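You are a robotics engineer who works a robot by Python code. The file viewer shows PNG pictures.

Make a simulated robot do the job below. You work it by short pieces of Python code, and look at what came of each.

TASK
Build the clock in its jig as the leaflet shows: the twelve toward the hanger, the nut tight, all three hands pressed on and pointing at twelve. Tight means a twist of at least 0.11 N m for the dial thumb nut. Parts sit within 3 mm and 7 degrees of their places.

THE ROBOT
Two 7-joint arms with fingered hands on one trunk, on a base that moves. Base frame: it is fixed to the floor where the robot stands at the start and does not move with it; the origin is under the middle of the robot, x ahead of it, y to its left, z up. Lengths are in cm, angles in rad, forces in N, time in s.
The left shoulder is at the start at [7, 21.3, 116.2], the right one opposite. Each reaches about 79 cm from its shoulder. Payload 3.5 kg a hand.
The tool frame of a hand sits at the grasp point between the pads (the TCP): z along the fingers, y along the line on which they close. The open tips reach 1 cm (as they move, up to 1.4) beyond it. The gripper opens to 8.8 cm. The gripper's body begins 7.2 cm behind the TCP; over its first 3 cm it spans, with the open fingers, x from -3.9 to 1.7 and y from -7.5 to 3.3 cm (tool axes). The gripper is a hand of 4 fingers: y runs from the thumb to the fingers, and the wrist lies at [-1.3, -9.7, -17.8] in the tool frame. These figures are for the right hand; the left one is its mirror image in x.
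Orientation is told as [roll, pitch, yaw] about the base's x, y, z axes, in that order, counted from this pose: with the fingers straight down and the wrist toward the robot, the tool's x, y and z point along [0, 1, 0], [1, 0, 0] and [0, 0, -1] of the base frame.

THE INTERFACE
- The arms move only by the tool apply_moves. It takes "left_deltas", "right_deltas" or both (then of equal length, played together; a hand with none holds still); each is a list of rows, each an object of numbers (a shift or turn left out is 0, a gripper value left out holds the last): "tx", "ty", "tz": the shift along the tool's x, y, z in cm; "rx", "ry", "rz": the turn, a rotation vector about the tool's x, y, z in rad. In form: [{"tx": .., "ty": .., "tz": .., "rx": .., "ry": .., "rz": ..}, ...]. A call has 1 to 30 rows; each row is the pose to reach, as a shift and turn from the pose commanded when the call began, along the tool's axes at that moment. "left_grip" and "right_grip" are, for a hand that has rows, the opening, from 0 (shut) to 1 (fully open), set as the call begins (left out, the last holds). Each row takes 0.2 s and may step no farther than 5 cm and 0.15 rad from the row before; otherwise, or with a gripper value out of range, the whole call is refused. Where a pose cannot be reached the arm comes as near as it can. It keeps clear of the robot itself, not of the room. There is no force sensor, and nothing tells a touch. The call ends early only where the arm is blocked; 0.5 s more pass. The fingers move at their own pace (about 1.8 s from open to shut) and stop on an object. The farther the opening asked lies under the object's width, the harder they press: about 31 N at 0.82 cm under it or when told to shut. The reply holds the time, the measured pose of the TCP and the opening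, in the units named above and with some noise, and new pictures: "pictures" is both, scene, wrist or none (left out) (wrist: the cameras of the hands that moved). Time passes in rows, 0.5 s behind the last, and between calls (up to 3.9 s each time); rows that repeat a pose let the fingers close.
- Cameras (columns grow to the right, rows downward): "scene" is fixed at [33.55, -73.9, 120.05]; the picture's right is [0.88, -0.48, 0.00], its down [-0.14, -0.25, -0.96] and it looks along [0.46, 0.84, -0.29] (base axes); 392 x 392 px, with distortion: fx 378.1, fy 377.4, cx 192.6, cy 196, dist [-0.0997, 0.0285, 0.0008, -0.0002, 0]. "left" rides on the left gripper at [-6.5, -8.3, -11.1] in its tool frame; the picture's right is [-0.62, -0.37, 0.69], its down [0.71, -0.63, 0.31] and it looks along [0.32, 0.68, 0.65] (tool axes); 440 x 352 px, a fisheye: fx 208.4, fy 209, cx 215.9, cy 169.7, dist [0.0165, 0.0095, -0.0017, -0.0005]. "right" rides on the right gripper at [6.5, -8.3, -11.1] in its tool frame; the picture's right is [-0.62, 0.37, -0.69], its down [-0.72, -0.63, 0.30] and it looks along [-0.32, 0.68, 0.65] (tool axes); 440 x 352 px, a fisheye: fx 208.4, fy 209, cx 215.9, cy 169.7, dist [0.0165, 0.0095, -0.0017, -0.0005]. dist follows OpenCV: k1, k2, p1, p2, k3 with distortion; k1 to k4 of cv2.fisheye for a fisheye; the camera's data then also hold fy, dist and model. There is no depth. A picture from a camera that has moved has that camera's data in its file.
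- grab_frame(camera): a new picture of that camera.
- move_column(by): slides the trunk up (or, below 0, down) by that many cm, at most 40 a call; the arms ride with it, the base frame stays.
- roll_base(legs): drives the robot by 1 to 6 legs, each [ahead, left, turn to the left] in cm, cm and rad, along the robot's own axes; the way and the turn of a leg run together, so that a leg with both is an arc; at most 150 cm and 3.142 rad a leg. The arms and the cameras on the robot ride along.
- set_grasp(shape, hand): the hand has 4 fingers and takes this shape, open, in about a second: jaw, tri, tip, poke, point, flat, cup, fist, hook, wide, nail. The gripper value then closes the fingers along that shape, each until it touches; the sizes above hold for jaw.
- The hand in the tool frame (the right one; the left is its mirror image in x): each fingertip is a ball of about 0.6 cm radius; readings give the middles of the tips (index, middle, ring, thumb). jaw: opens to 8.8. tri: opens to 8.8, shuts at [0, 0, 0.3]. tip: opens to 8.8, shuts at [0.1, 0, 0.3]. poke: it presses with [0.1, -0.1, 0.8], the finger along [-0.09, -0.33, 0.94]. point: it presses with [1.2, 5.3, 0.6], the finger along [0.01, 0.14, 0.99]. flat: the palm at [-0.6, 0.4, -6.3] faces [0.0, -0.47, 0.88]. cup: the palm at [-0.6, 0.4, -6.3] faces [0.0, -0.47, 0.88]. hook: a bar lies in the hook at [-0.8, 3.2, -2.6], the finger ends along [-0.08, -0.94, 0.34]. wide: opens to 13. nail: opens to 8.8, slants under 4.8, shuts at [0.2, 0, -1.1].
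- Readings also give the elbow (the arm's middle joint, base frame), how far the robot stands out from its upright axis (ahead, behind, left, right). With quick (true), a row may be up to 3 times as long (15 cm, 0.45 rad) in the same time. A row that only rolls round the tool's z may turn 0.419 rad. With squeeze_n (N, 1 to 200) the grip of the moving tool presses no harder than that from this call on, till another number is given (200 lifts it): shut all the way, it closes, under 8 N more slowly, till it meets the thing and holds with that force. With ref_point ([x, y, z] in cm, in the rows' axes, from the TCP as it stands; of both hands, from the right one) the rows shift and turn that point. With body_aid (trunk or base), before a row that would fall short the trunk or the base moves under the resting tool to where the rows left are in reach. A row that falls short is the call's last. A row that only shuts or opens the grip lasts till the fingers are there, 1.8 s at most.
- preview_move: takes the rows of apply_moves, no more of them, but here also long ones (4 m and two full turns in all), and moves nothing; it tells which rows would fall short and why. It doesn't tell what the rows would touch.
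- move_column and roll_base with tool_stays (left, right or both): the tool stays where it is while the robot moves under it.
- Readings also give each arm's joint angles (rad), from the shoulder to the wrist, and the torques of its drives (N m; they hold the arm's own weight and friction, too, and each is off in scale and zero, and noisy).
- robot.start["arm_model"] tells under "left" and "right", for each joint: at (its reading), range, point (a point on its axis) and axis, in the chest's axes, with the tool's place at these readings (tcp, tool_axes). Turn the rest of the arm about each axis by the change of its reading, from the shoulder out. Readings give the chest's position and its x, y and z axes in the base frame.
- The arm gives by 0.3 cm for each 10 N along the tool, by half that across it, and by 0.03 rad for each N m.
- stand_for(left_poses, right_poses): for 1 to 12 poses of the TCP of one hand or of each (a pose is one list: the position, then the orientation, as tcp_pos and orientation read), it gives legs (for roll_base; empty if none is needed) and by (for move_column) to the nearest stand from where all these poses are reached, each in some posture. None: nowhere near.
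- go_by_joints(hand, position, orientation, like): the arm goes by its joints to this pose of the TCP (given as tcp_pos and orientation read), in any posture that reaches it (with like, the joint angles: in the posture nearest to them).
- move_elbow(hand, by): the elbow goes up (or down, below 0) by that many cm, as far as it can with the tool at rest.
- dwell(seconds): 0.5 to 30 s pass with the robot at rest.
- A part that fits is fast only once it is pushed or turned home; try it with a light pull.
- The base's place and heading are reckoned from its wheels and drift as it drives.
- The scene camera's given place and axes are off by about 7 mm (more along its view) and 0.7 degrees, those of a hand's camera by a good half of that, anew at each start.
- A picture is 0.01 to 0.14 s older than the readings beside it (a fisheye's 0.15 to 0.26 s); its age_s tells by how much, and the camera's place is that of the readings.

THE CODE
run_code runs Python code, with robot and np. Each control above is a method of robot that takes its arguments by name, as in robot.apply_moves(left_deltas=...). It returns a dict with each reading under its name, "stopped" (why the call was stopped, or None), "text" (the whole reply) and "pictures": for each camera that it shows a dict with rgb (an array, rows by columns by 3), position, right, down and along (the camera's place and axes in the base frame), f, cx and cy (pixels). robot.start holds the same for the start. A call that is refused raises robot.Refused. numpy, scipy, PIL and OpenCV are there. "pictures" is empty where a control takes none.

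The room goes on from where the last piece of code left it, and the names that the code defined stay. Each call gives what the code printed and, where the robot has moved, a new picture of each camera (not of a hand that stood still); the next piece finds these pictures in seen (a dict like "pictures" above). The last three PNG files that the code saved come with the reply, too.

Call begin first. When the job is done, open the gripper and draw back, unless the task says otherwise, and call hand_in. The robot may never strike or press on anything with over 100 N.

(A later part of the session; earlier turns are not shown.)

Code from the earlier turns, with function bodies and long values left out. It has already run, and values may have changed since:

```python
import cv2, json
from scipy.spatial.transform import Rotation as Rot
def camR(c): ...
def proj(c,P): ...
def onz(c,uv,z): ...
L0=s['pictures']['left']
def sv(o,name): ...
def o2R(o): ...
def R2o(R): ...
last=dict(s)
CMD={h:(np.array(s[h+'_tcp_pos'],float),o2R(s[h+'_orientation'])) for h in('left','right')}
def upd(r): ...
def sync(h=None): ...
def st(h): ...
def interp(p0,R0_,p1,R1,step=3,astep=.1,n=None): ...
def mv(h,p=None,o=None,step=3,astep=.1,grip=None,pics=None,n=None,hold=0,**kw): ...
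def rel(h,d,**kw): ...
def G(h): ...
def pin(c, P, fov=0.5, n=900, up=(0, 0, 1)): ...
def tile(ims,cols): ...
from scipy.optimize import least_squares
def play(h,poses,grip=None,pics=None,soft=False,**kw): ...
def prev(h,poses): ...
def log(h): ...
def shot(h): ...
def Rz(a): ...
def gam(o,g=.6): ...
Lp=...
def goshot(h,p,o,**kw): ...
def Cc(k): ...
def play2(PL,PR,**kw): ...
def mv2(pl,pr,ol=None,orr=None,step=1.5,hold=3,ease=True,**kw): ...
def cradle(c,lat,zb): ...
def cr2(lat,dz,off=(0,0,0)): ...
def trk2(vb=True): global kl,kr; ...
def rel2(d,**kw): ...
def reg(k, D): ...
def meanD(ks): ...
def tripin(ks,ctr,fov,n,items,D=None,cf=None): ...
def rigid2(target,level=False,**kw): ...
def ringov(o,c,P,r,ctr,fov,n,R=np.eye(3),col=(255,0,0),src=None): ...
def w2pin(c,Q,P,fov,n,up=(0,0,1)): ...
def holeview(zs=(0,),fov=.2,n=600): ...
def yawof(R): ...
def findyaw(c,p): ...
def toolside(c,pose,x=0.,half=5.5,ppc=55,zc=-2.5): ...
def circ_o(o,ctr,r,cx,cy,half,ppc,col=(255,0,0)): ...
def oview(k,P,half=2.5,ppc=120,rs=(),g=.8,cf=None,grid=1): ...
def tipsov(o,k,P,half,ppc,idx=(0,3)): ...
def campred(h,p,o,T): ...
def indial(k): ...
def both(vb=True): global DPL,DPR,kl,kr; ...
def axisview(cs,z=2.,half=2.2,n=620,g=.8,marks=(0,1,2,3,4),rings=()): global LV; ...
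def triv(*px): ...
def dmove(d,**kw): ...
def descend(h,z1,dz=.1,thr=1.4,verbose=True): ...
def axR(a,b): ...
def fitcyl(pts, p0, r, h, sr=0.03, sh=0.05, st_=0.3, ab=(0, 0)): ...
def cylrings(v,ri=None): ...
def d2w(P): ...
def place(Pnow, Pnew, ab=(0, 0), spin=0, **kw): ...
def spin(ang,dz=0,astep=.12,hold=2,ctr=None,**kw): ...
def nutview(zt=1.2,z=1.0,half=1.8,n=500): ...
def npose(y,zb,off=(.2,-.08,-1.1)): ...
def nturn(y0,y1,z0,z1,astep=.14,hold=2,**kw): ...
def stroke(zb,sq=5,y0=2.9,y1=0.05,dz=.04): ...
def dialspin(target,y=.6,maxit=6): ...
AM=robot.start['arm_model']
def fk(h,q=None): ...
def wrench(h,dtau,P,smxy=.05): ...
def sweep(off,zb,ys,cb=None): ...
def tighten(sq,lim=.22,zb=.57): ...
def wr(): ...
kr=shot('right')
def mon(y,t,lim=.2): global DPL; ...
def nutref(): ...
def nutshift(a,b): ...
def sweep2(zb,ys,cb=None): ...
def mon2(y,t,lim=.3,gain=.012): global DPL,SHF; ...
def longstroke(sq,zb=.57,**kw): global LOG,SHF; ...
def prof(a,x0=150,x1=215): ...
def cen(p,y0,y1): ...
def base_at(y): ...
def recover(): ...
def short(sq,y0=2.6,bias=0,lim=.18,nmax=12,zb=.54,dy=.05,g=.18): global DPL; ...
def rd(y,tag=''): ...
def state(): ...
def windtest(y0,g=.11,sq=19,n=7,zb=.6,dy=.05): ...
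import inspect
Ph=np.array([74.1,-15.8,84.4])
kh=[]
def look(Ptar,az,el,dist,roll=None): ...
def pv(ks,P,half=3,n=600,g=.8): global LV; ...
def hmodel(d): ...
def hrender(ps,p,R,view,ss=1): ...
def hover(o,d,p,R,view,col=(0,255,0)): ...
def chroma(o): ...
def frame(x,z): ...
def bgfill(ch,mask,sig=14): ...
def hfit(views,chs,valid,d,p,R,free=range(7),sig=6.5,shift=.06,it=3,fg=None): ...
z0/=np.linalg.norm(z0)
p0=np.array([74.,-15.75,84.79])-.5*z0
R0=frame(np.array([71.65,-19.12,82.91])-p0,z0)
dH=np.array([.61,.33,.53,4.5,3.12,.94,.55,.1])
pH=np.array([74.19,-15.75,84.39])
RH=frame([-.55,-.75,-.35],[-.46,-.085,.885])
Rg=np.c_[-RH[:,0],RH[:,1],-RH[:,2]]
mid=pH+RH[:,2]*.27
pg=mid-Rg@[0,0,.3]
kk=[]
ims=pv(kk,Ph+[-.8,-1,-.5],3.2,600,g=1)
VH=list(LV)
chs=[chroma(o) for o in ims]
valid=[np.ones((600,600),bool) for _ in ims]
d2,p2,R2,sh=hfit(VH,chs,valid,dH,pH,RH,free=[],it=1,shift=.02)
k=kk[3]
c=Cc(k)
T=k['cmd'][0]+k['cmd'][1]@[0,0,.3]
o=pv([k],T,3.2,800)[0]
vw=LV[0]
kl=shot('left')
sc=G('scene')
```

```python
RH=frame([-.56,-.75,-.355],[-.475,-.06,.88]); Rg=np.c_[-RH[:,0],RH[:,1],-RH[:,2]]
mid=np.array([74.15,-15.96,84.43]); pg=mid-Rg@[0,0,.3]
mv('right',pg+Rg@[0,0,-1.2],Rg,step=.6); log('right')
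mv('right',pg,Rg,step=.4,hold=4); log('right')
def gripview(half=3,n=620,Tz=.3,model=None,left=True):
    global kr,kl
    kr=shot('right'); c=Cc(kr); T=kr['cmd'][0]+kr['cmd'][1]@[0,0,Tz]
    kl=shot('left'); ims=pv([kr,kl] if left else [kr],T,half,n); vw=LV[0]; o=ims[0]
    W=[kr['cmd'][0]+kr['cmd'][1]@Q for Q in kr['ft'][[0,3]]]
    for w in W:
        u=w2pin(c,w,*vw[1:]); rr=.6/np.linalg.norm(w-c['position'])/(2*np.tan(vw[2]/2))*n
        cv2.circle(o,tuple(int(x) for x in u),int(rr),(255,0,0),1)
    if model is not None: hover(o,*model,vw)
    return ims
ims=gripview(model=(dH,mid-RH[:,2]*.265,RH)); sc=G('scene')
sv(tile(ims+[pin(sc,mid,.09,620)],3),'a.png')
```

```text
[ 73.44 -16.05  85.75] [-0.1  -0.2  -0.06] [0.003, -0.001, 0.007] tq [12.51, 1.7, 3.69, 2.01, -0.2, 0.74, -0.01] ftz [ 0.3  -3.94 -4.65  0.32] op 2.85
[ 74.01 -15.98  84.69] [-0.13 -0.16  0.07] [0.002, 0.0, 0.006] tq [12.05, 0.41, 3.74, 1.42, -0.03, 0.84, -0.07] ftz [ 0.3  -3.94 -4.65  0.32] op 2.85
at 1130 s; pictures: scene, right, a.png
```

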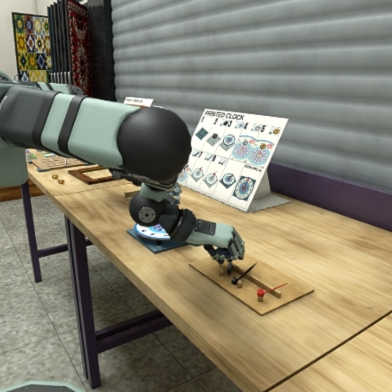

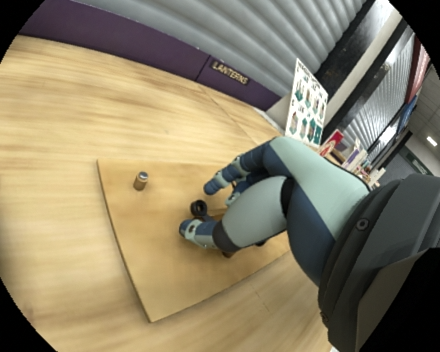

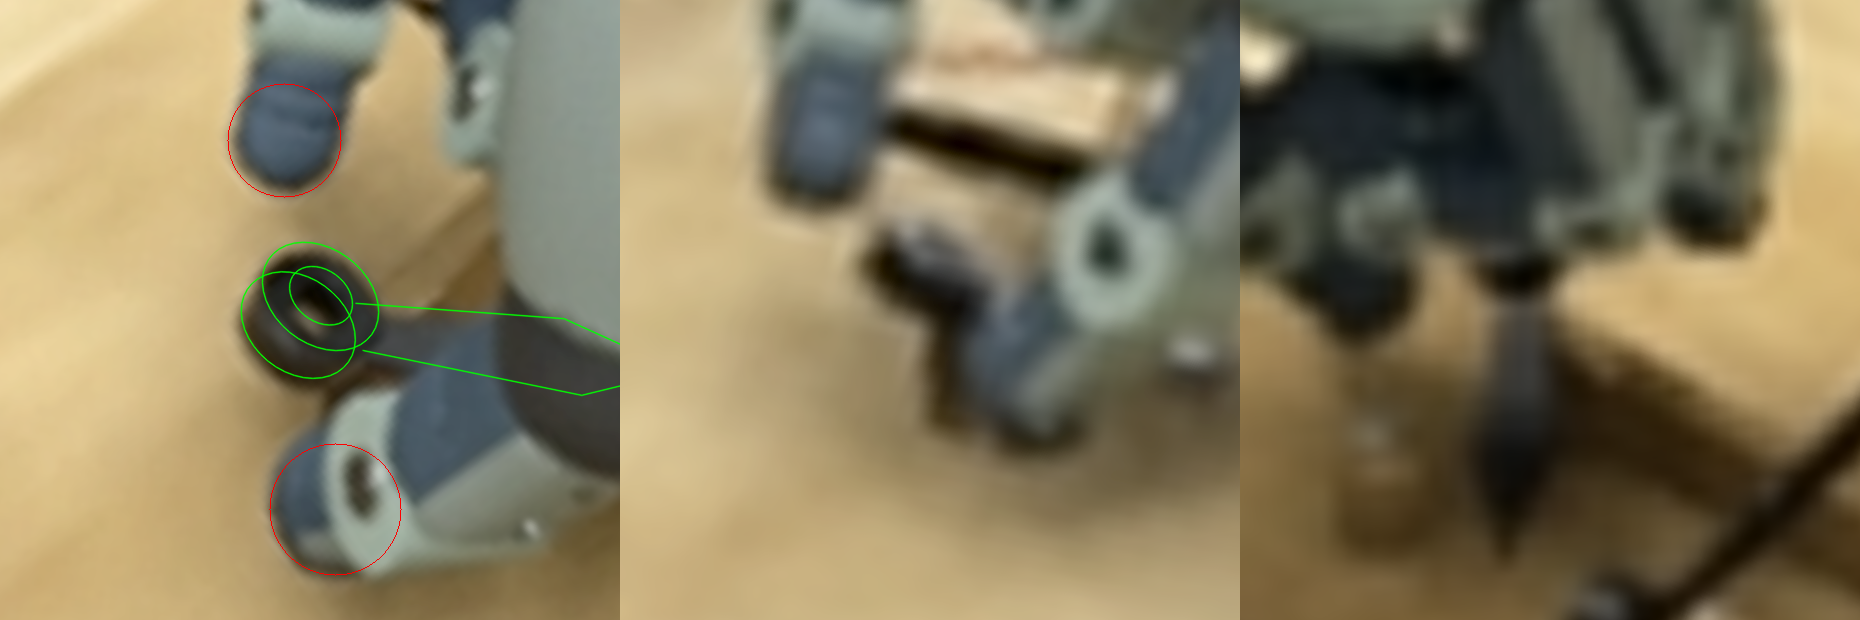

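```python
mv('right',grip=0,hold=8,squeeze_n=6); log('right'); print(np.array(last['right_fingertips']))
a=gripview(model=(dH,mid-RH[:,2]*.265,RH))
rel('right',[0,0,3],step=.6,hold=3); log('right')
def inhand(pt=(0,0,.565),Rt=np.diag([-1.,1,-1])):
    p,R=CMD['right']; return p+R@np.array(pt),R@Rt
b=gripview(model=(dH,*inhand()))
sv(tile(a+b,2),'a.png')
```

```text
[ 74.01 -15.98  84.69] [-0.14 -0.17  0.06] [0.002, 0.0, 0.006] tq [12.72, 0.26, 3.6, 1.3, -0.07, 0.79, -0.06] ftz [ 0.34 -4.88 -5.48  0.26] op 0.79
[[ 0.08  1.11  0.34]
 [-0.7  -0.2  -4.88]
 [-2.15 -0.39 -5.48]
 [-0.03 -0.9   0.26]]
[ 74.01 -15.98  87.69] [-0.17 -0.11 -0.04] [0.002, 0.0, 0.007] tq [11.05, 4.01, 3.61, 2.76, -0.37, 0.76, -0.02] ftz [ 0.34 -4.88 -5.48  0.17] op 0.91
at 1135 s; pictures: scene, right, a.png
```

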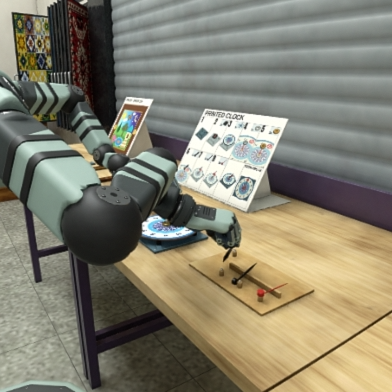

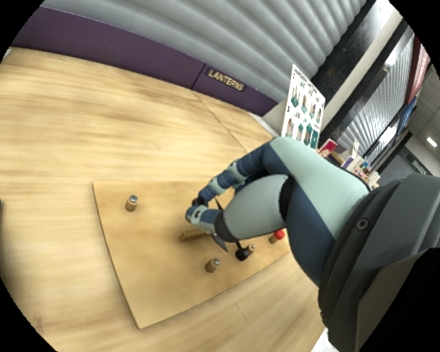

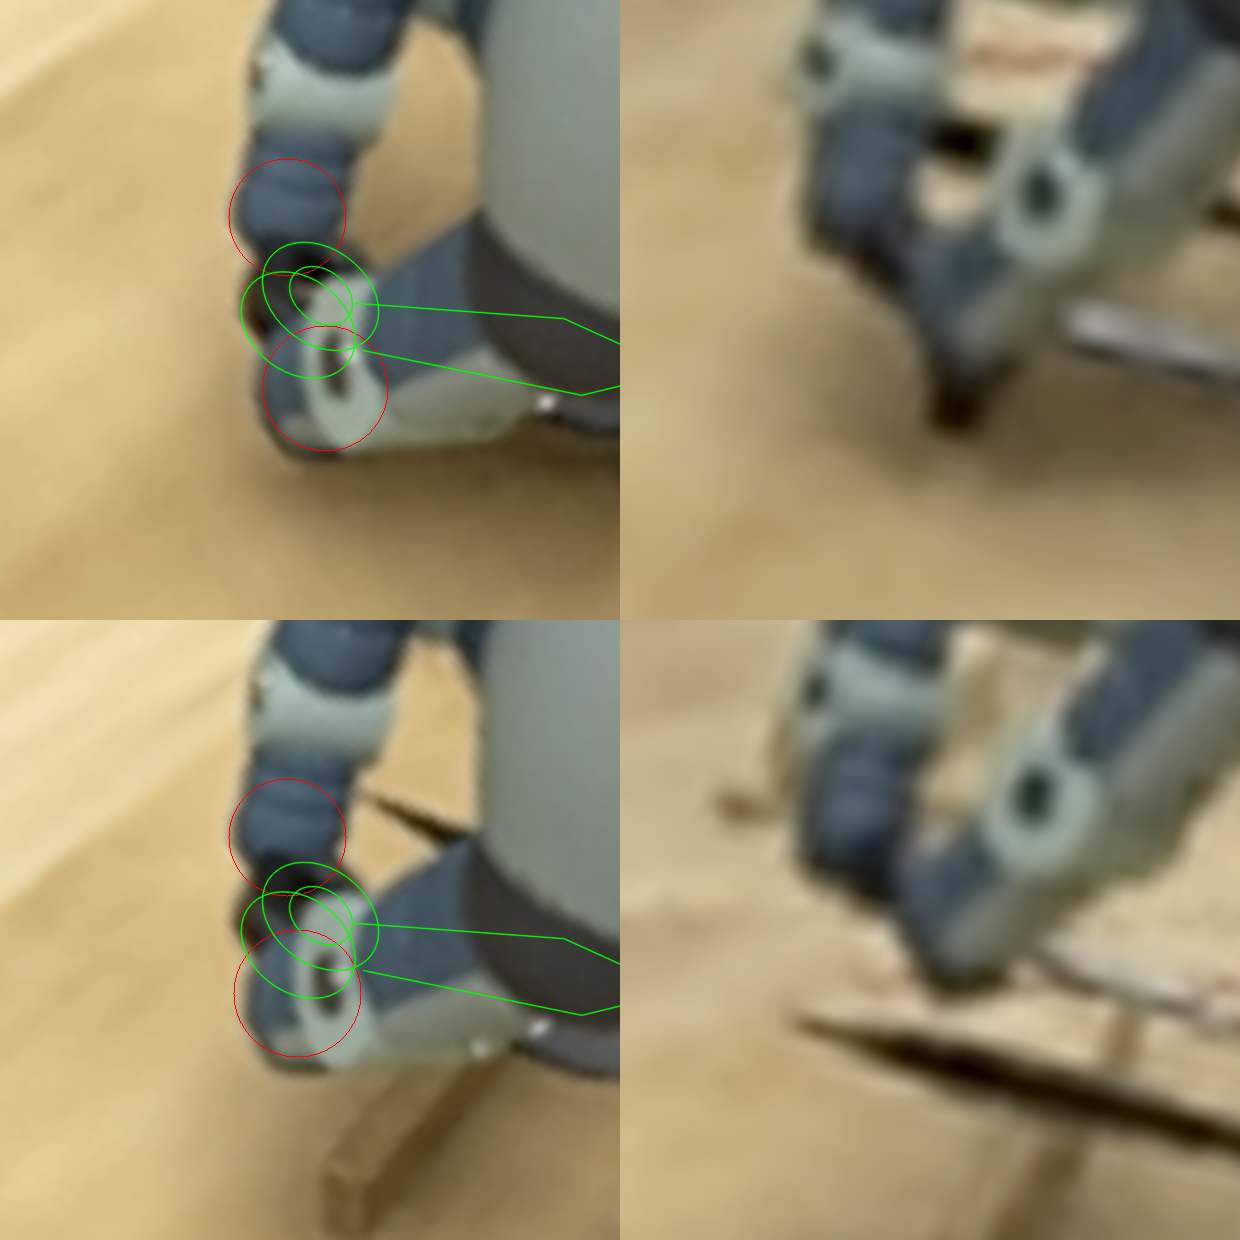

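```python
print(np.array(last['right_fingertips'])[[0,3]].tolist())
for i in range(3):
    mv('right',hold=1); print(last['time_s'],np.array(last['right_fingertips'])[[0,3]].tolist(),last['right_opening'])
b=gripview(half=4.5,model=(dH,*inhand())); sc=G('scene')
sv(tile(b+[pin(sc,CMD['right'][0]+[-1,-1.5,-1],.11,620)],3),'a.png')
```

```text
[[0.08, 1.11, 0.34], [0.29, -0.83, 0.17]]
1135.4 [[0.08, 1.11, 0.34], [0.29, -0.83, 0.17]] 0.91
1135.9 [[0.08, 1.11, 0.34], [0.29, -0.83, 0.17]] 0.91
1136.5 [[0.08, 1.11, 0.34], [0.1, -0.86, 0.24]] 0.88
at 1137 s; pictures: scene, a.png
```

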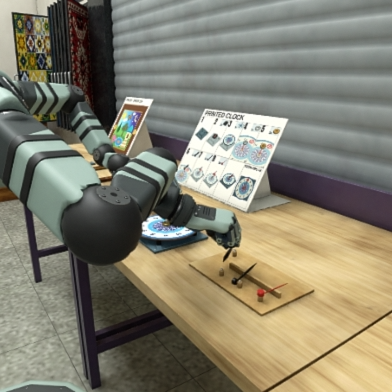

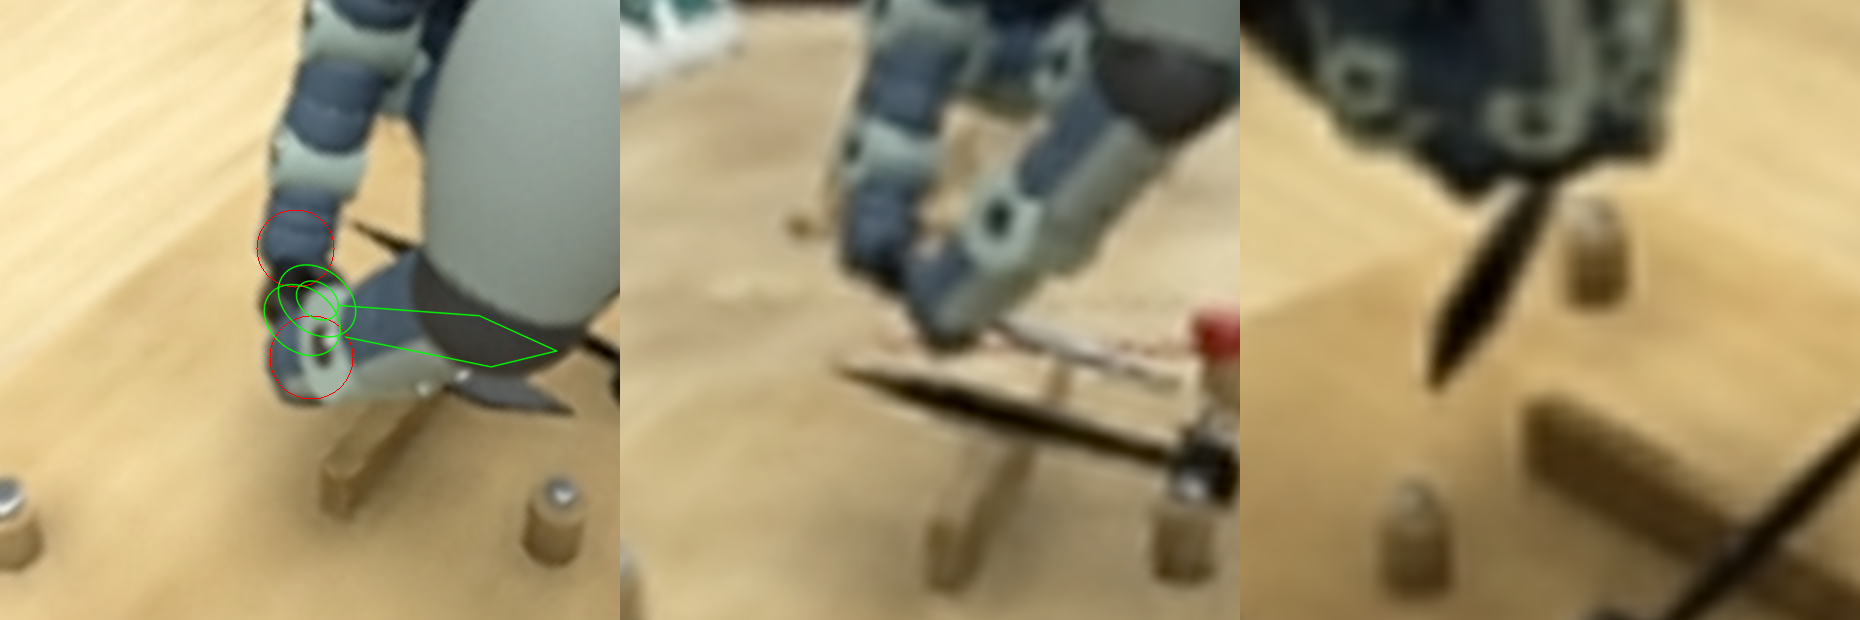

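```python
mv('right',[72,-13,88.5],[0,0,-.3],step=1,astep=.07); log('right')
def orbit(pose,ang,c=np.array([69.6,6.,0])):
    T=Rz(ang); return c+T@(pose[0]-c),T@pose[1]
L0=(CMD['left'][0].copy(),CMD['left'][1].copy())
Lp=[orbit((L0[0]+[0,0,1.0],L0[1]),a) for a in np.linspace(0,1.08,12)]
print(prev('left',Lp)); print(Lp[-1][0],R2o(Lp[-1][1]))
print(prev('right',[([70,-8,89.5],[0,0,a]) for a in (0.3,1.,1.5,1.9)]+[([69.6,6,89.5],[0,0,1.9]),([69.6,6,86],[0,0,1.9])]))
print(last['left_elbow'],last['right_elbow'],last['right_joint angles'])
```

```text
['right hand out of reach, approached as far as the arm can: row 10 (row 10: joint 3, 7 at its end (1 is at the shoulder); short by 0.2 cm and 0.087 rad)']
right t 1140.4 pos [71.96, -13.23, 88.43] ori [0.03, -0.051, -0.35] open 0.78 | cmd [ 71.96 -13.23  88.43] [0.03, -0.051, -0.35]
Traceback (most recent call last):
  File "code124", line 1, in <module>
    mv('right',[72,-13,88.5],[0,0,-.3],step=1,astep=.07); log('right')
    ~~^^^^^^^^^^^^^^^^^^^^^^^^^^^^^^^^^^^^^^^^^^^^^^^^^^
  File "code4", line 44, in mv
    return play(h,ps,grip,pics,**kw)
  File "code18", line 12, in play
    if not soft: raise Short(str(msg))
                 ^^^^^^^^^^^^^^^^^^^^^
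Short: ['right hand out of reach, approached as far as the arm can: row 10 (row 10: joint 3, 7 at its end (1 is at the shoulder); short by 0.2 cm and 0.087 rad)']
at 1140 s; pictures: scene, right
```

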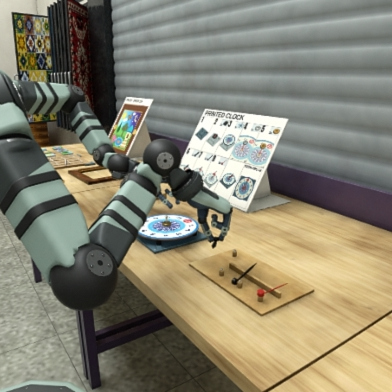

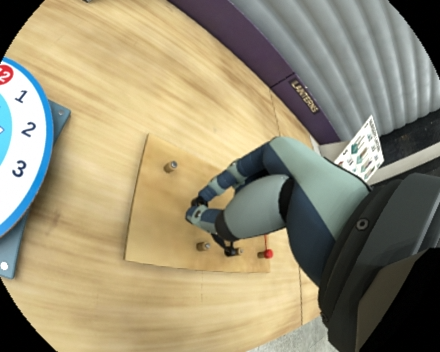

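```python
print(last['right_elbow'],last['right_joint angles'],last['right_joint torques'])
print([j['range'] for j in robot.start['arm_model']['right']['joints']] if 'joints' in robot.start['arm_model']['right'] else robot.start['arm_model']['right'].keys())
print(kh[1]['q'],kk[0]['q'])
r=upd(robot.move_elbow(hand='right',by=30)); print(r['text'][:300])
print(last['right_elbow'],last['right_joint angles']); st('right')
```

```text
[42.67, -26.64, 93.88] [0.286, 0.73, 2.545, 2.272, -1.009, 1.763, -3.004] [9.71, 2.69, 2.93, 4.13, -0.11, -0.72, -0.08]
dict_keys(['at', 'range', 'point', 'axis', 'slides', 'tcp', 'tool_axes'])
[2.204, 1.206, 0.644, 2.072, 0.599, 0.255, -1.155] [2.274, 0.511, -0.284, 2.281, -0.211, 1.101, 0.087]
time_s: 1141.1
left_tcp_pos: [75.87, 15.38, 86.88]
left_orientation: [-0.496, -0.502, -0.451]
left_opening: 0.81
left_shape: tip
left_fingertips: [[-0.11, 1.04, 0.34], [0.7, -0.25, -3.86], [2.12, -0.54, -4.59], [-0.01, -1.15, 0.35]]
left_joint angles: [1.59, 0.661, 0.728, 1.894, -0.525, 0.3, -1.255]
[42.65, -26.54, 93.68] [0.284, 0.73, 2.545, 2.274, -1.009, 1.763, -3.004]
right t 1141.1 pos [71.96, -13.22, 88.41] ori [0.031, -0.053, -0.352] open 0.78 | cmd [ 71.96 -13.23  88.43] [0.03, -0.051, -0.35]
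at 1141 s; pictures: scene
```

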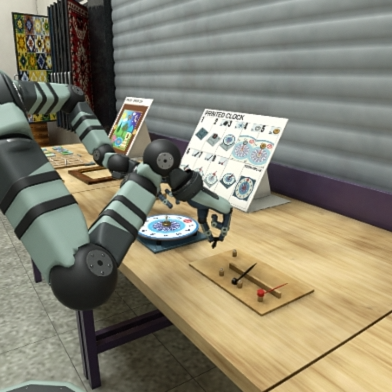

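```python
print(r['text'])
am=robot.start['arm_model']['right']; print(am['range'])
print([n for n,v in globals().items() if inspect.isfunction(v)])
print([k['q'] for k in kk], kr['q'])
```

```text
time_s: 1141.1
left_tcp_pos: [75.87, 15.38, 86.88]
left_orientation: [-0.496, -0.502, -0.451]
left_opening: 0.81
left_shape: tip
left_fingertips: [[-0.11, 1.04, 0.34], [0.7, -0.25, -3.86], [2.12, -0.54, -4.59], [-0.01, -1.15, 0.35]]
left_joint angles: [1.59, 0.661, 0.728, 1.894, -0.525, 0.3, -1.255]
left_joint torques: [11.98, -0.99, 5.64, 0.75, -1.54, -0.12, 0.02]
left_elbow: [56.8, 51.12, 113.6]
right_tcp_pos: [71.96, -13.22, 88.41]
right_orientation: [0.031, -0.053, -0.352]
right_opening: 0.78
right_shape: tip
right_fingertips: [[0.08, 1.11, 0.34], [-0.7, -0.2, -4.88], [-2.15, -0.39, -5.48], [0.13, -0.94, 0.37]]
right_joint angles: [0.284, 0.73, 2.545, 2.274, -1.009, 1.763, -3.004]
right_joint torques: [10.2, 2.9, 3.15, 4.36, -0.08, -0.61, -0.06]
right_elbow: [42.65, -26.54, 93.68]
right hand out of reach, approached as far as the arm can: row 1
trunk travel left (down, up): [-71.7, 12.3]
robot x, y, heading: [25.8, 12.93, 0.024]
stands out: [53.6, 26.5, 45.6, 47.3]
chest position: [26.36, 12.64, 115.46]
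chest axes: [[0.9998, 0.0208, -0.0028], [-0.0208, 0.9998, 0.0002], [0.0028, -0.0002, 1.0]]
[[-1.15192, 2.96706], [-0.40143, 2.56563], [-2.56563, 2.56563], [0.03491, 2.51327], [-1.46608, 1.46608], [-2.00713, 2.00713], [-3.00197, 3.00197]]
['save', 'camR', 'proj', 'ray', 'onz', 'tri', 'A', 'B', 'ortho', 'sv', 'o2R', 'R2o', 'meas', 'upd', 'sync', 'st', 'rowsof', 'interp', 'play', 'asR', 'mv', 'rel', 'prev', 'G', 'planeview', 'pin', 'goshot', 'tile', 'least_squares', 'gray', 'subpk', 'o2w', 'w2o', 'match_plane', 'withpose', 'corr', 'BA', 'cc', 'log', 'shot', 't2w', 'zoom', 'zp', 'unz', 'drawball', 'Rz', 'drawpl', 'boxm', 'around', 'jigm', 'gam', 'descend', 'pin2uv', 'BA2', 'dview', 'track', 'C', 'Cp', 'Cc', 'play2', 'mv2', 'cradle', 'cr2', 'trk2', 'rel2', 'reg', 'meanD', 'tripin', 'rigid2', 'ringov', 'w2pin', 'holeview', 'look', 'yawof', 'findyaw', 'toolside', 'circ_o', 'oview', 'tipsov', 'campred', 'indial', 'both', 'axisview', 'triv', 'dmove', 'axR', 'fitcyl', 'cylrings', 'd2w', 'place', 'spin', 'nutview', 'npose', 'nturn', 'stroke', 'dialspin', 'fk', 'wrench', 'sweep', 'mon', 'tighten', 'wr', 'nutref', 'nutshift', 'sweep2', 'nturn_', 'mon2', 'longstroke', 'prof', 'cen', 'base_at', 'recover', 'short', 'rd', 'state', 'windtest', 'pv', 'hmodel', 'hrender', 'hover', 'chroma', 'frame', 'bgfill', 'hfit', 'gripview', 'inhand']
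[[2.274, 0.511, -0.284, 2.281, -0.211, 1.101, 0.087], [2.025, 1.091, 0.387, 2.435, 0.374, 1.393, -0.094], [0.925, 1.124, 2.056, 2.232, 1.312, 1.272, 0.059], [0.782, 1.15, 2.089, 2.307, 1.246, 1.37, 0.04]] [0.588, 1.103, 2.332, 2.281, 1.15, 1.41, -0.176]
at 1141 s; pictures: none, as the robot has not moved
```

```python
p,R=CMD['right']
for tgt in [([71,-14,92],[.15,-.15,-.5]),([70,-16,98],[.15,-.15,-.5]),([70,-16,100],[.3,-.25,-.7]),([68,-16,100],[0,-.3,0])]:
    print(tgt,prev('right',[tgt]))
```

```text
([71, -14, 92], [0.15, -0.15, -0.5]) every row is in reach
([70, -16, 98], [0.15, -0.15, -0.5]) every row is in reach
([70, -16, 100], [0.3, -0.25, -0.7]) right hand would fall short: row 1 (row 1: joint 4 at its end (1 is at the shoulder); short by 2.7 cm and 0.105 rad; the last pose is in reach with the trunk moved by -10.0 cm; with body_aid the robot looks for a place from which the rows are in reach)
([68, -16, 100], [0, -0.3, 0]) right hand would fall short: row 1 (row 1: joint 3, 7 at its end (1 is at the shoulder); short by 11.5 cm and 0.384 rad; the last pose is in reach with the trunk moved by 10.0 cm; with body_aid the robot looks for a place from which the rows are in reach)
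at 1141 s; pictures: scene
```

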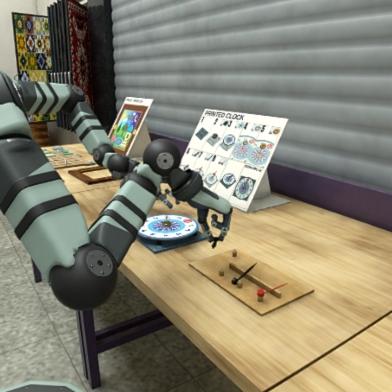

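```python
mv('right',[72,-14,92],[.12,-.12,-.45],step=1.5); mv('right',[73,-16,97],[.12,-.12,-.45],step=1.5)
print(last['right_elbow'],last['right_joint angles'],last['right_opening'])
r=upd(robot.move_elbow(hand='right',by=25)); print([l for l in r['text'].split('\n') if 'reach' in l or 'elbow' in l]); print(last['right_joint angles']); st('right')
q0=np.array(last['right_joint angles']); q1=np.array([2.3,1.3,.6,2.15,.6,.3,-1.155])
for s in np.linspace(0,1,9):
    ax,pt,t=fk('right',q0+s*(q1-q0)); print(s,t,pt[3],pt[5])
```

```text
[46.02, -30.67, 100.22] [0.552, 0.916, 2.47, 2.334, -1.211, 1.976, -3.002] 0.78
['left_elbow: [56.8, 51.12, 113.6]', 'right_elbow: [46.13, -30.92, 100.58]', 'right hand out of reach, approached as far as the arm can: row 1']
[0.59, 0.942, 2.405, 2.33, -1.265, 1.976, -3.007]
right t 1144.2 pos [72.95, -15.98, 97.08] ori [0.123, -0.12, -0.452] open 0.78 | cmd [ 73. -16.  97.] [0.12, -0.12, -0.45]
0.0 [ 72.87 -16.    97.19] [ 46.37 -30.94 101.01] [ 60.81 -14.02 113.39]
0.125 [ 77.35 -15.68 101.81] [ 48.36 -31.49 104.07] [ 62.07 -10.89 114.26]
0.25 [ 80.83 -13.65 106.07] [ 49.51 -32.09 107.29] [ 62.92  -8.69 114.2 ]
0.375 [ 83.06 -10.67 108.42] [ 49.83 -32.76 110.47] [ 63.6   -7.78 113.39]
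0.5 [ 84.05  -8.09 107.99] [ 49.4  -33.47 113.41] [ 64.19  -8.29 112.15]
0.625 [ 83.81  -7.22 104.91] [ 48.32 -34.2  115.96] [ 64.61 -10.15 110.79]
0.75 [ 82.1   -8.64 100.15] [ 46.75 -34.93 117.97] [ 64.66 -13.08 109.54]
0.875 [ 78.56 -11.93  94.97] [ 44.85 -35.63 119.35] [ 64.16 -16.68 108.46]
1.0 [ 73.09 -15.9   90.49] [ 42.82 -36.28 120.08] [ 63.03 -20.46 107.51]
at 1144 s; pictures: scene, right
```

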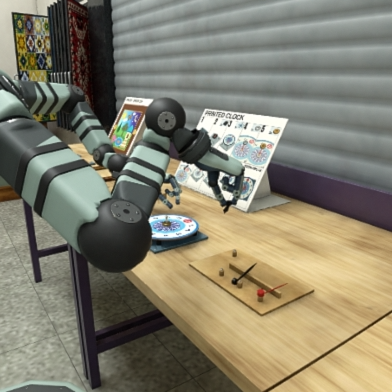

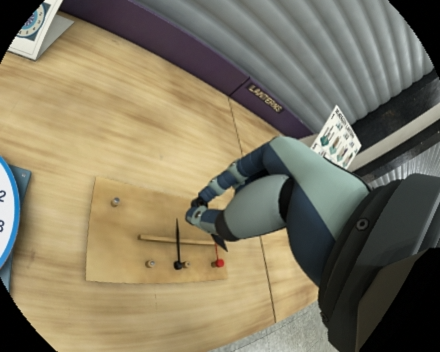

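```python
sc=G('scene'); kr=shot('right')
print(onz(sc,(248,211),82.1),onz(sc,(187,188),82.1),onz(sc,(289,201),82.1))
print(onz(Cc(kr),(33,60),82.1),onz(Cc(kr),(75,20),82.1))
def fkR(h,q):
    m=AM[h]; T=np.eye(3); t=np.zeros(3)
    for i in range(7):
        a=T@np.array(m['axis'][i]); a/=np.linalg.norm(a); p=T@np.array(m['point'][i])+t
        Rr=Rot.from_rotvec(a*(q[i]-m['at'][i])).as_matrix(); T=Rr@T; t=Rr@(t-p)+p
    Cx=np.array(last['chest axes']).T; c0=np.array(last['chest position'])
    return c0+Cx@(T@np.array(m['tcp'])+t), Cx@T@np.array(m['tool_axes']).T
print(fkR('right',np.array(last['right_joint angles'])),CMD['right'])
def ik(h,p,R,q0,w=.02):
    rg=np.array(AM[h]['range'])
    def f(q):
        a,b=fkR(h,q); return np.r_[a-p,10*Rot.from_matrix(b@R.T).as_rotvec(),w*(q-q0)]
    r=least_squares(f,np.clip(q0,rg[:,0]+.06,rg[:,1]-.06),bounds=(rg[:,0]+.05,rg[:,1]-.05)); return r.x,np.linalg.norm(r.fun[:6])
q0=np.array(last['right_joint angles'])
for tp,to in [([70,-24,94],[0,0,.6]),([70,-22,94],[0,0,1.2])]:
    q1,e=ik('right',np.array(tp,float),o2R(to),np.array([2.2,1.3,.6,2.1,.6,.25,-1.5])); print(q1,e)
    for s in np.linspace(0,1,7):
        ax,pt,t=fk('right',q0+s*(q1-q0)); print('  ',round(s,2),t,pt[3],pt[5])
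```

```text
[100.77  13.92  82.1 ] [96.55 45.99 82.1 ] [118.94  15.55  82.1 ]
[96.27 10.   82.1 ] [115.87  11.75  82.1 ]
(array([ 72.87, -16.  ,  97.19]), array([[ 0.42,  0.89,  0.16],
       [ 0.9 , -0.43,  0.06],
       [ 0.12,  0.12, -0.99]])) (array([ 73., -16.,  97.]), array([[ 0.42,  0.89,  0.16],
       [ 0.9 , -0.43,  0.06],
       [ 0.12,  0.12, -0.99]]))
[ 2.41  1.57  0.81  1.94  1.01 -0.15 -1.72] 3.219584842566525e-05
   0.0 [ 72.87 -16.    97.19] [ 46.37 -30.94 101.01] [ 60.81 -14.02 113.39]
   0.17 [ 79.98 -18.13 106.16] [ 48.24 -32.49 106.17] [ 63.19 -11.34 115.31]
   0.33 [ 84.5  -16.51 112.82] [ 48.01 -33.99 111.04] [ 65.11 -11.22 115.64]
   0.5 [ 86.66 -15.3  113.02] [ 46.07 -35.36 114.83] [ 66.53 -14.12 115.24]
   0.67 [ 85.71 -17.7  107.54] [ 43.07 -36.53 117.  ] [ 66.77 -19.34 114.62]
   0.83 [ 80.   -22.08  99.93] [ 39.82 -37.4  117.31] [ 65.37 -25.37 113.6 ]
   1.0 [ 70. -24.  94.] [ 37.18 -37.9  115.89] [ 62.72 -30.52 111.78]
[ 2.44  1.29  0.57  1.73  0.86 -0.63 -2.19] 7.663167645279798e-05
   0.0 [ 72.87 -16.    97.19] [ 46.37 -30.94 101.01] [ 60.81 -14.02 113.39]
   0.17 [ 81.35 -16.59 105.59] [ 49.11 -31.64 105.45] [ 64.03 -10.44 114.19]
   0.33 [ 86.8  -12.04 111.54] [ 50.16 -32.46 110.12] [ 66.8   -9.33 113.58]
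   0.5 [ 89.06  -7.97 110.06] [ 49.63 -33.38 114.46] [ 69.22 -11.52 112.47]
   0.67 [ 87.57  -9.71 103.03] [ 47.84 -34.36 117.98] [ 70.67 -16.8  111.74]
   0.83 [ 80.91 -16.3   96.19] [ 45.21 -35.32 120.34] [ 70.28 -24.   111.66]
   1.0 [ 70. -22.  94.] [ 42.26 -36.21 121.4 ] [ 67.67 -31.49 111.78]
at 1144 s; pictures: none, as the robot has not moved
```

```python
r=upd(robot.go_by_joints(hand='right',position=[70,-22,94],orientation=[0,0,.6],like=[2.35,1.45,.75,1.98,.9,-.1,-1.65]))
print(r['stopped'],last['right_joint angles'],last['right_elbow']); sync('right'); st('right')
mv('right',[70,-18,90],[0,0,.6],step=1.5,hold=3); log('right')
b=gripview(half=4.5,model=(dH,*inhand())); sc=G('scene')
sv(tile(b+[pin(sc,CMD['right'][0]+[0,0,-1],.13,620)],3),'a.png')
```

```text
Traceback (most recent call last):
  File "code130", line 1, in <module>
    r=upd(robot.go_by_joints(hand='right',position=[70,-22,94],orientation=[0,0,.6],like=[2.35,1.45,.75,1.98,.9,-.1,-1.65]))
          ~~~~~~~~~~~~~~~~~~^^^^^^^^^^^^^^^^^^^^^^^^^^^^^^^^^^^^^^^^^^^^^^^^^^^^^^^^^^^^^^^^^^^^^^^^^^^^^^^^^^^^^^^^^^^^^^^
Refused: it found no way there; nothing moved
at 1144 s; pictures: scene
```

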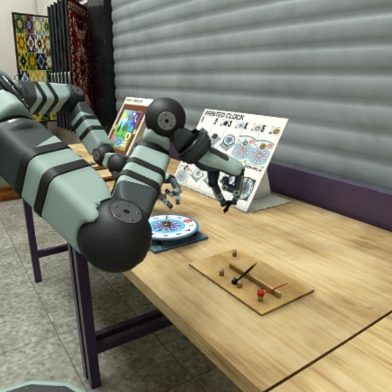

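```python
q0=np.array(last['right_joint angles'])
q1,e=ik('right',np.array([73,-18,93.]),o2R([0,0,.3]),np.array([2.2,1.3,.6,2.1,.6,.25,-1.3])); print(q1,e)
for s in (.5,1.):
    q=q0+s*(q1-q0); p,R=fkR('right',q); print(s,p,R2o(R))
    r=upd(robot.go_by_joints(hand='right',position=p.tolist(),orientation=list(map(float,R2o(R))),like=q.tolist()))
    print(r['stopped'],last['right_joint angles'],last['right_elbow']); sync('right'); st('right')
mv('right',[70,-14,90],[0,0,.6],step=1.5,hold=3); log('right'); print(last['right_joint angles'])
b=gripview(half=4.5,model=(dH,*inhand())); sc=G('scene')
sv(tile(b+[pin(sc,CMD['right'][0]+[0,0,-1],.13,620)],3),'a.png')
```

```text
[ 2.37  1.31  0.68  2.1   0.79  0.17 -1.16] 1.4220182945798423e-05
0.5 [ 85.01  -7.89 110.17] [-0.5  -0.86  0.42]
Traceback (most recent call last):
  File "code131", line 5, in <module>
    r=upd(robot.go_by_joints(hand='right',position=p.tolist(),orientation=list(map(float,R2o(R))),like=q.tolist()))
          ~~~~~~~~~~~~~~~~~~^^^^^^^^^^^^^^^^^^^^^^^^^^^^^^^^^^^^^^^^^^^^^^^^^^^^^^^^^^^^^^^^^^^^^^^^^^^^^^^^^^^^^^
Refused: it found no way there; nothing moved
at 1144 s; pictures: scene
```

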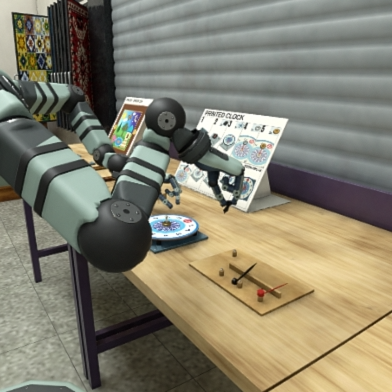

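```python
ps=[fkR('right',q0+s*(q1-q0)) for s in np.linspace(0,1,31)[1:]]
print(prev('right',ps))
play('right',ps[:9]); print(last['right_joint angles'],q0+.3*(q1-q0),last['right_elbow'],last['right_opening'])
```

```text
every row is in reach
[1.134, 1.065, 1.89, 2.274, -0.609, 1.443, -2.412] [ 1.12  1.05  1.89  2.26 -0.65  1.43 -2.45] [49.63, -32.61, 109.2] 0.78
at 1147 s; pictures: scene, right
```

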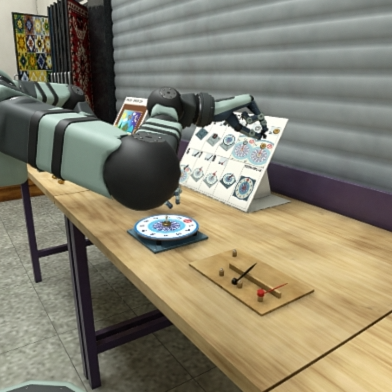

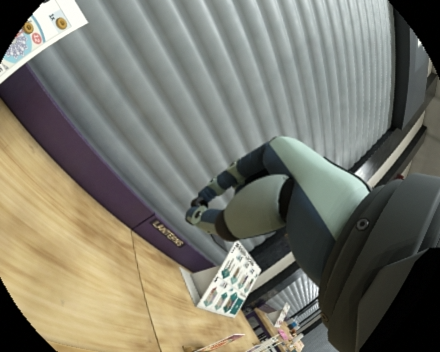

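```python
play('right',ps[9:]); print(last['right_joint angles'],q1,last['right_elbow'],last['right_opening'])
mv('right',[71,-12,90],[0,0,1.0],step=1.5,hold=3); log('right'); print(last['right_joint angles'])
b=gripview(half=4.5,model=(dH,*inhand())); sc=G('scene')
sv(tile(b+[pin(sc,CMD['right'][0]+[0,0,-1],.13,620)],3),'a.png')
def orbit(pose,ang,c=np.array([69.6,6.,0])):
    T=Rz(ang); return c+T@(pose[0]-c),T@pose[1]
L0=(CMD['left'][0].copy(),CMD['left'][1].copy())
Lp=[orbit((L0[0]+[0,0,1.0],L0[1]),a) for a in np.linspace(0,1.08,12)]
print(prev('left',Lp)); print(Lp[-1][0],R2o(Lp[-1][1]))
print(prev('right',[([70,-8,89.5],[0,0,a]) for a in (1.5,1.9)]+[([69.6,6,89.5],[0,0,1.9]),([69.6,6,86],[0,0,1.9])]))
```

```text
[1.304, 1.389, 1.934, 2.084, 1.073, 0.237, -1.234] [ 2.37  1.31  0.68  2.1   0.79  0.17 -1.16] [42.03, -36.61, 114.17] 0.87
[ 71. -12.  90.] [ 0.01 -0.04  0.06] [0.006, -0.003, -0.002] tq [11.53, 1.43, 4.56, 0.15, -0.73, -0.09, -0.07] ftz [ 0.27 -4.88 -5.48  0.3 ] op 0.87
[1.276, 1.288, 1.88, 1.977, 1.0, -0.127, -1.852]
left hand would fall short: row 9, 10, 11, 12 (row 9: joint 5, 7 at its end (1 is at the shoulder); short by 0.7 cm and 0.052 rad; the last pose is in reach with the trunk moved by 10.0 cm; with body_aid the robot looks for a place from which the rows are in reach)
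[64.24 16.12 88.  ] [-0.5  -0.5   0.63]
every row is in reach
at 1154 s; pictures: scene, right, a.png
```

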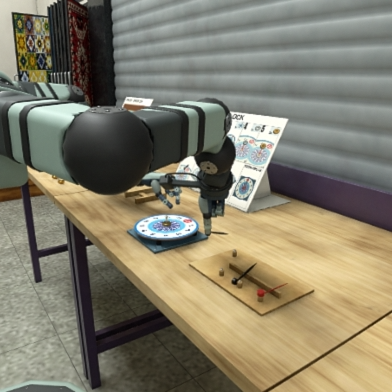

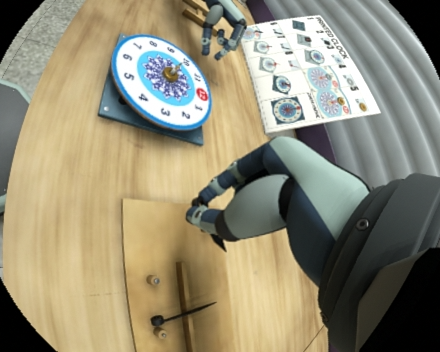

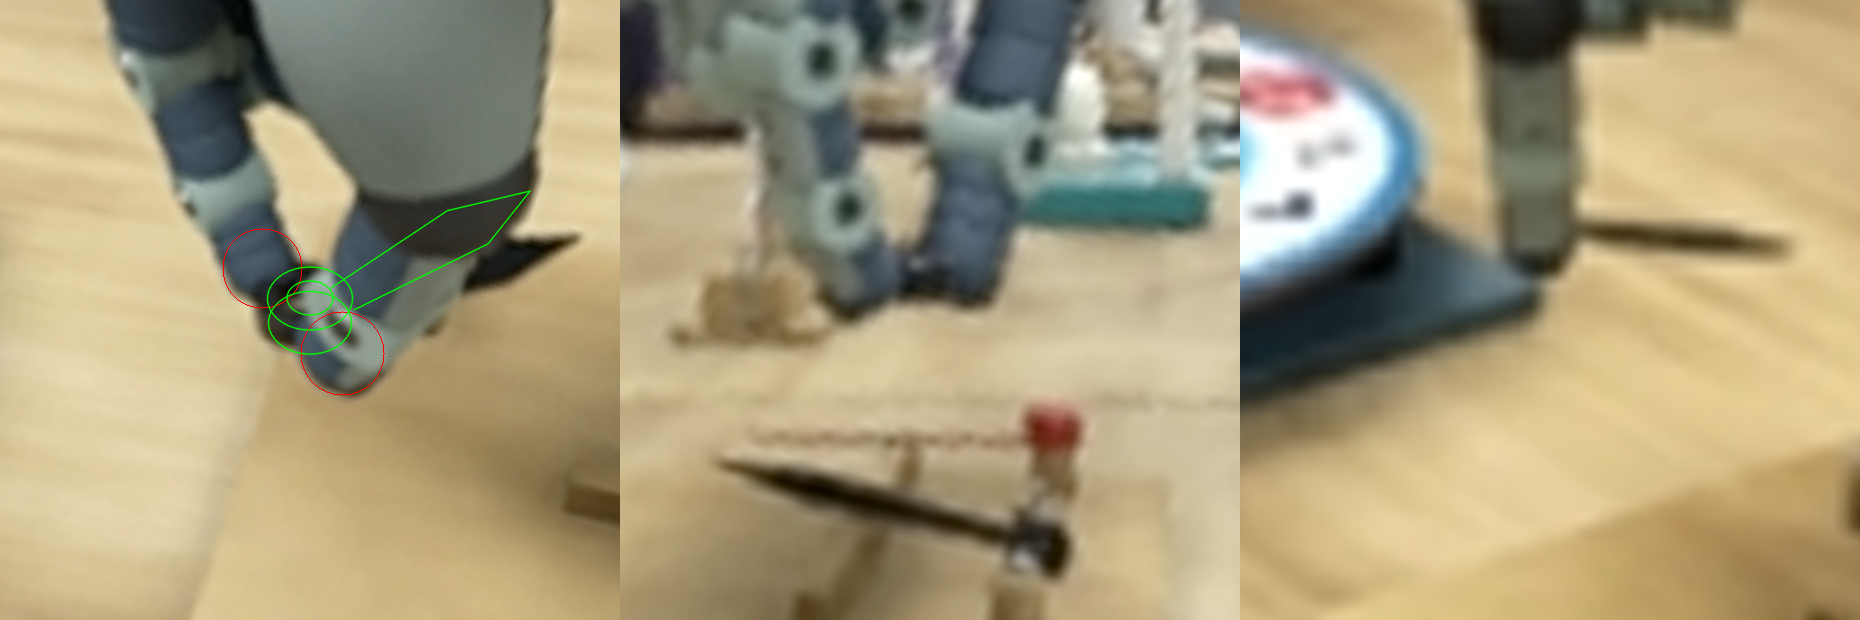

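```python
r=upd(robot.move_elbow(hand='right',by=8)); print(last['right_joint angles'],last['right_elbow']); log('right')
kl=shot('left'); cl=Cc(kl); pl,Rl=kl['cmd']
camp=Rl.T@(cl['position']-pl); camRt=camR(cl)@Rl   # rows: right,down,along in tool axes
def lcam(p,R):
    c=dict(cl); c['position']=p+R@camp; M=camRt@R.T; c['right'],c['down'],c['along']=M; return c
S=np.array([69.6,6,86.8]); ql=np.array(last['left_joint angles']); res=[]
rng=np.random.default_rng(0)
for i in range(6000):
    az=np.radians(rng.uniform(160,185)); dist=rng.uniform(10,13); z=rng.uniform(89,92.5)
    cp=np.array([69.6+dist*np.cos(az),6+dist*np.sin(az),z]); o=[rng.uniform(-1.3,.3),rng.uniform(-1.3,.3),rng.uniform(-.8,1.4)]; R=o2R(o); p=cp-R@camp
    u=proj(lcam(p,R),S)
    if not(270<u[0]<375 and 60<u[1]<290): continue
    pts=np.array([p+R@np.array(q) for q in [(0,0,1),(3.9,3.5,-3),(0,3.5,-3),(0,-5,-5),(3.9,-7.5,-8),(-2,-7.5,-8),(3.9,3.3,-10),(1.3,-9.7,-17.8)]])
    if pts[:,2].min()<86.5 or pts[-1,2]<91: continue
    if np.linalg.norm(pts[:,:2]-S[:2],axis=1).min()<10: continue
    res.append((p,o,u,np.degrees(az),dist,z))
print(len(res)); good=[]
rg=np.array(AM['left']['range'])
for p,o,u,az,dist,z in res[:120]:
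    q,e=ik('left',p,o2R(o),ql)
    if e<.02: good.append((np.minimum(q-rg[:,0],rg[:,1]-q).min(),p,np.array(o),u,round(az),round(dist,1),round(z,1),q))
good.sort(key=lambda g:-g[0])
for g in good[:12]: print(*g)
```

```text
[2.128, 1.227, 0.792, 2.005, 0.627, -0.206, -1.745] [44.95, -35.51, 120.11]
[ 71. -12.  90.] [ 0.01 -0.04  0.06] [0.006, -0.003, -0.002] tq [11.5, -3.52, 4.69, -0.51, -0.6, -0.25, -0.04] ftz [ 0.27 -4.88 -5.48  0.3 ] op 0.87
23
0.08285843297550288 [70.8  16.8  89.38] [ 0.26 -0.61 -0.11] [342.95  95.22] 166 11.8 91.9 [ 1.54  0.22  0.86  2.18 -0.34  1.92 -1.4 ]
0.0808949645187953 [71.45 16.44 88.1 ] [-0.06 -0.67  0.16] [361.58 128.62] 167 10.6 91.9 [ 1.56  0.16  0.76  2.13 -0.35  1.93 -1.04]
at 1156 s; pictures: scene
```

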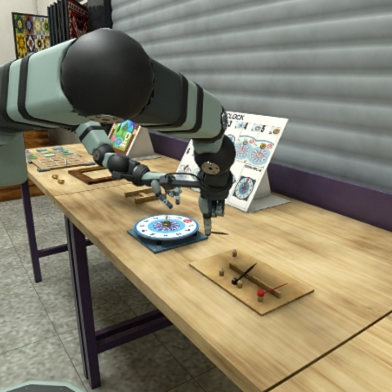

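```python
res=[]
for i in range(40000):
    az=np.radians(rng.uniform(168,190)); dist=rng.uniform(10,13); z=rng.uniform(89,92.5)
    cp=np.array([69.6+dist*np.cos(az),6+dist*np.sin(az),z]); o=[rng.uniform(-1.0,.5),rng.uniform(-1.1,.0),rng.uniform(-.6,1.2)]; R=o2R(o); p=cp-R@camp
    if p[2]<86.5: continue
    u=proj(lcam(p,R),S)
    if not(270<u[0]<375 and 60<u[1]<290): continue
    pts=np.array([p+R@np.array(q) for q in [(0,0,1),(3.9,3.5,-3),(0,3.5,-3),(0,-5,-5),(3.9,-7.5,-8),(-2,-7.5,-8),(3.9,3.3,-10),(1.3,-9.7,-17.8)]])
    if pts[:,2].min()<86.3 or pts[-1,2]<91: continue
    if np.linalg.norm(pts[:,:2]-S[:2],axis=1).min()<9.5: continue
    res.append((p,o,u,np.degrees(az),dist,z))
print(len(res)); good=[]
for p,o,u,az,dist,z in res[:150]:
    q,e=ik('left',p-[0,0,9],o2R(o),ql,w=.01)
    if e<.02: good.append((round(np.minimum(q-rg[:,0],rg[:,1]-q).min(),2),p,np.array(o),u,round(az),round(dist,1),round(z,1),q))
good.sort(key=lambda g:-g[0])
for g in good[:14]: print(*g)
qr=np.array(last['right_joint angles'])
for tp,y in [([69.6,6,86],1.9),([69.6,6,86],1.0),([71,-22,83],0),([71,-22,83],1.6),([72,-29,84],1.7),([63,-15,82],1.6)]:
    print(tp,y,ik('right',np.array(tp)-[0,0,9.],o2R([0,0,y]),qr))
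```

```text
562
0.19 [72.34 15.19 87.69] [-0.23 -0.7   0.23] [354.41 157.1 ] 169 10.1 91.7 [ 1.42 -0.06  0.47  1.81 -0.44  1.82 -0.72]
0.11 [70.42 17.13 87.72] [ 0.11 -0.56  0.16] [352.61  98.7 ] 171 10.1 92.0 [ 1.29  0.13  0.79  1.87 -0.39  1.89 -1.19]
0.1 [69.51 16.69 87.85] [ 0.19 -0.61  0.01] [326.77  90.21] 171 12.2 91.0 [ 1.34  0.06  0.68  1.9  -0.34  1.91 -1.13]
0.1 [69.54 16.15 88.29] [-0.15 -0.68  0.2 ] [350.61 136.04] 169 12.8 92.3 [ 1.42 -0.03  0.51  1.92 -0.37  1.91 -0.73]
0.09 [68.66 15.9  87.71] [ 0.19 -0.47  0.1 ] [316.89  98.31] 179 11.5 92.4 [ 1.23  0.14  0.89  1.89 -0.4   1.92 -1.37]
0.08 [70.37 16.13 89.6 ] [ 0.19 -0.68 -0.02] [347.62 116.77] 171 11.7 91.9 [ 1.4   0.02  0.65  1.91 -0.32  1.93 -1.08]
0.08 [71.34 15.23 87.56] [-0.08 -0.79  0.14] [335.77 131.42] 172 11.2 89.8 [ 1.38 -0.11  0.47  1.78 -0.36  1.93 -0.76]
0.06 [71.66 15.93 90.01] [ 0.22 -0.71  0.  ] [360.33 126.82] 174 10.1 91.7 [ 1.38  0.01  0.68  1.85 -0.32  1.95 -1.12]
0.06 [70.06 17.02 88.76] [ 0.4  -0.62 -0.14] [319.16  72.46] 169 12.0 90.2 [ 1.35  0.05  0.71  1.88 -0.29  1.94 -1.28]
0.06 [71.98 16.34 88.62] [-0.08 -0.8   0.19] [368.79 136.29] 168 10.3 90.8 [ 1.4  -0.07  0.5   1.8  -0.36  1.95 -0.77]
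0.05 [70.82 16.9  88.44] [ 0.01 -0.75  0.15] [361.91 115.49] 168 11.1 90.9 [ 1.37 -0.    0.59  1.85 -0.28  1.96 -0.84]
0.05 [70.63 16.92 89.08] [ 0.31 -0.67 -0.05] [340.6   87.11] 171 11.1 90.6 [ 1.3   0.09  0.8   1.87 -0.08  1.96 -1.09]
0.05 [69.82 17.1  87.55] [ 0.28 -0.58  0.04] [322.22  73.13] 174 10.9 90.4 [ 1.27  0.09  0.79  1.84 -0.35  1.95 -1.29]
0.05 [71.53 15.77 89.53] [ 0.03 -0.8   0.1 ] [361.73 141.9 ] 172 10.7 91.2 [ 1.36  0.02  0.69  1.84 -0.    1.96 -0.7 ]
[69.6, 6, 86] 1.9 (array([ 1.64,  0.47,  0.83,  1.56,  0.36, -0.5 , -2.21]), np.float64(6.282067497217876e-05))
[69.6, 6, 86] 1.0 (array([ 1.57,  0.67,  0.92,  1.92,  0.29,  0.29, -1.53]), np.float64(3.968284417018759e-05))
[71, -22, 83] 0 (array([ 1.62,  1.23,  0.7 ,  1.88,  0.15,  0.51, -1.22]), np.float64(6.485282312513756e-05))
[71, -22, 83] 1.6 (array([ 1.63,  0.91,  0.57,  1.24,  0.24, -0.86, -2.45]), np.float64(0.00011661239097438537))
[72, -29, 84] 1.7 (array([ 1.55,  0.85,  0.47,  0.89,  0.1 , -1.18, -2.5 ]), np.float64(0.0002126510408305296))
[63, -15, 82] 1.6 (array([ 1.68,  1.06,  0.59,  1.71,  0.31, -0.48, -2.47]), np.float64(5.4005353481539085e-05))
at 1156 s; pictures: none, as the robot has not moved
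```

```python
r=upd(robot.move_column(by=10,tool_stays='both')); print(r['stopped'],last['chest position']); st('left'); st('right')
sync()
mv('right',[71,-12,90],[0,0,1.0],hold=1); print(last['right_joint angles'],last['left_joint angles'])
LF=(np.array([71.2,15.4,87.7]),o2R([-.1,-.78,.15]))
ps=interp(*CMD['left'],*LF,1.5,.07,None); print(len(ps),prev('left',ps))
```

```text
None [26.42, 12.67, 125.52]
left t 1157.8 pos [75.88, 15.35, 86.83] ori [-0.494, -0.502, -0.452] open 0.81 | cmd [76.  15.5 87. ] [-0.5, -0.5, -0.45]
right t 1157.8 pos [71.08, -11.89, 89.96] ori [0.001, -0.007, 0.998] open 0.87 | cmd [ 71. -12.  90.] [0.0, -0.0, 1.0]
[1.826, 1.124, 0.717, 1.874, 0.326, -0.12, -1.854] [1.29, 0.538, 0.731, 1.574, -0.691, 0.201, -1.307]
14 every row is in reach
at 1158 s; pictures: scene
```

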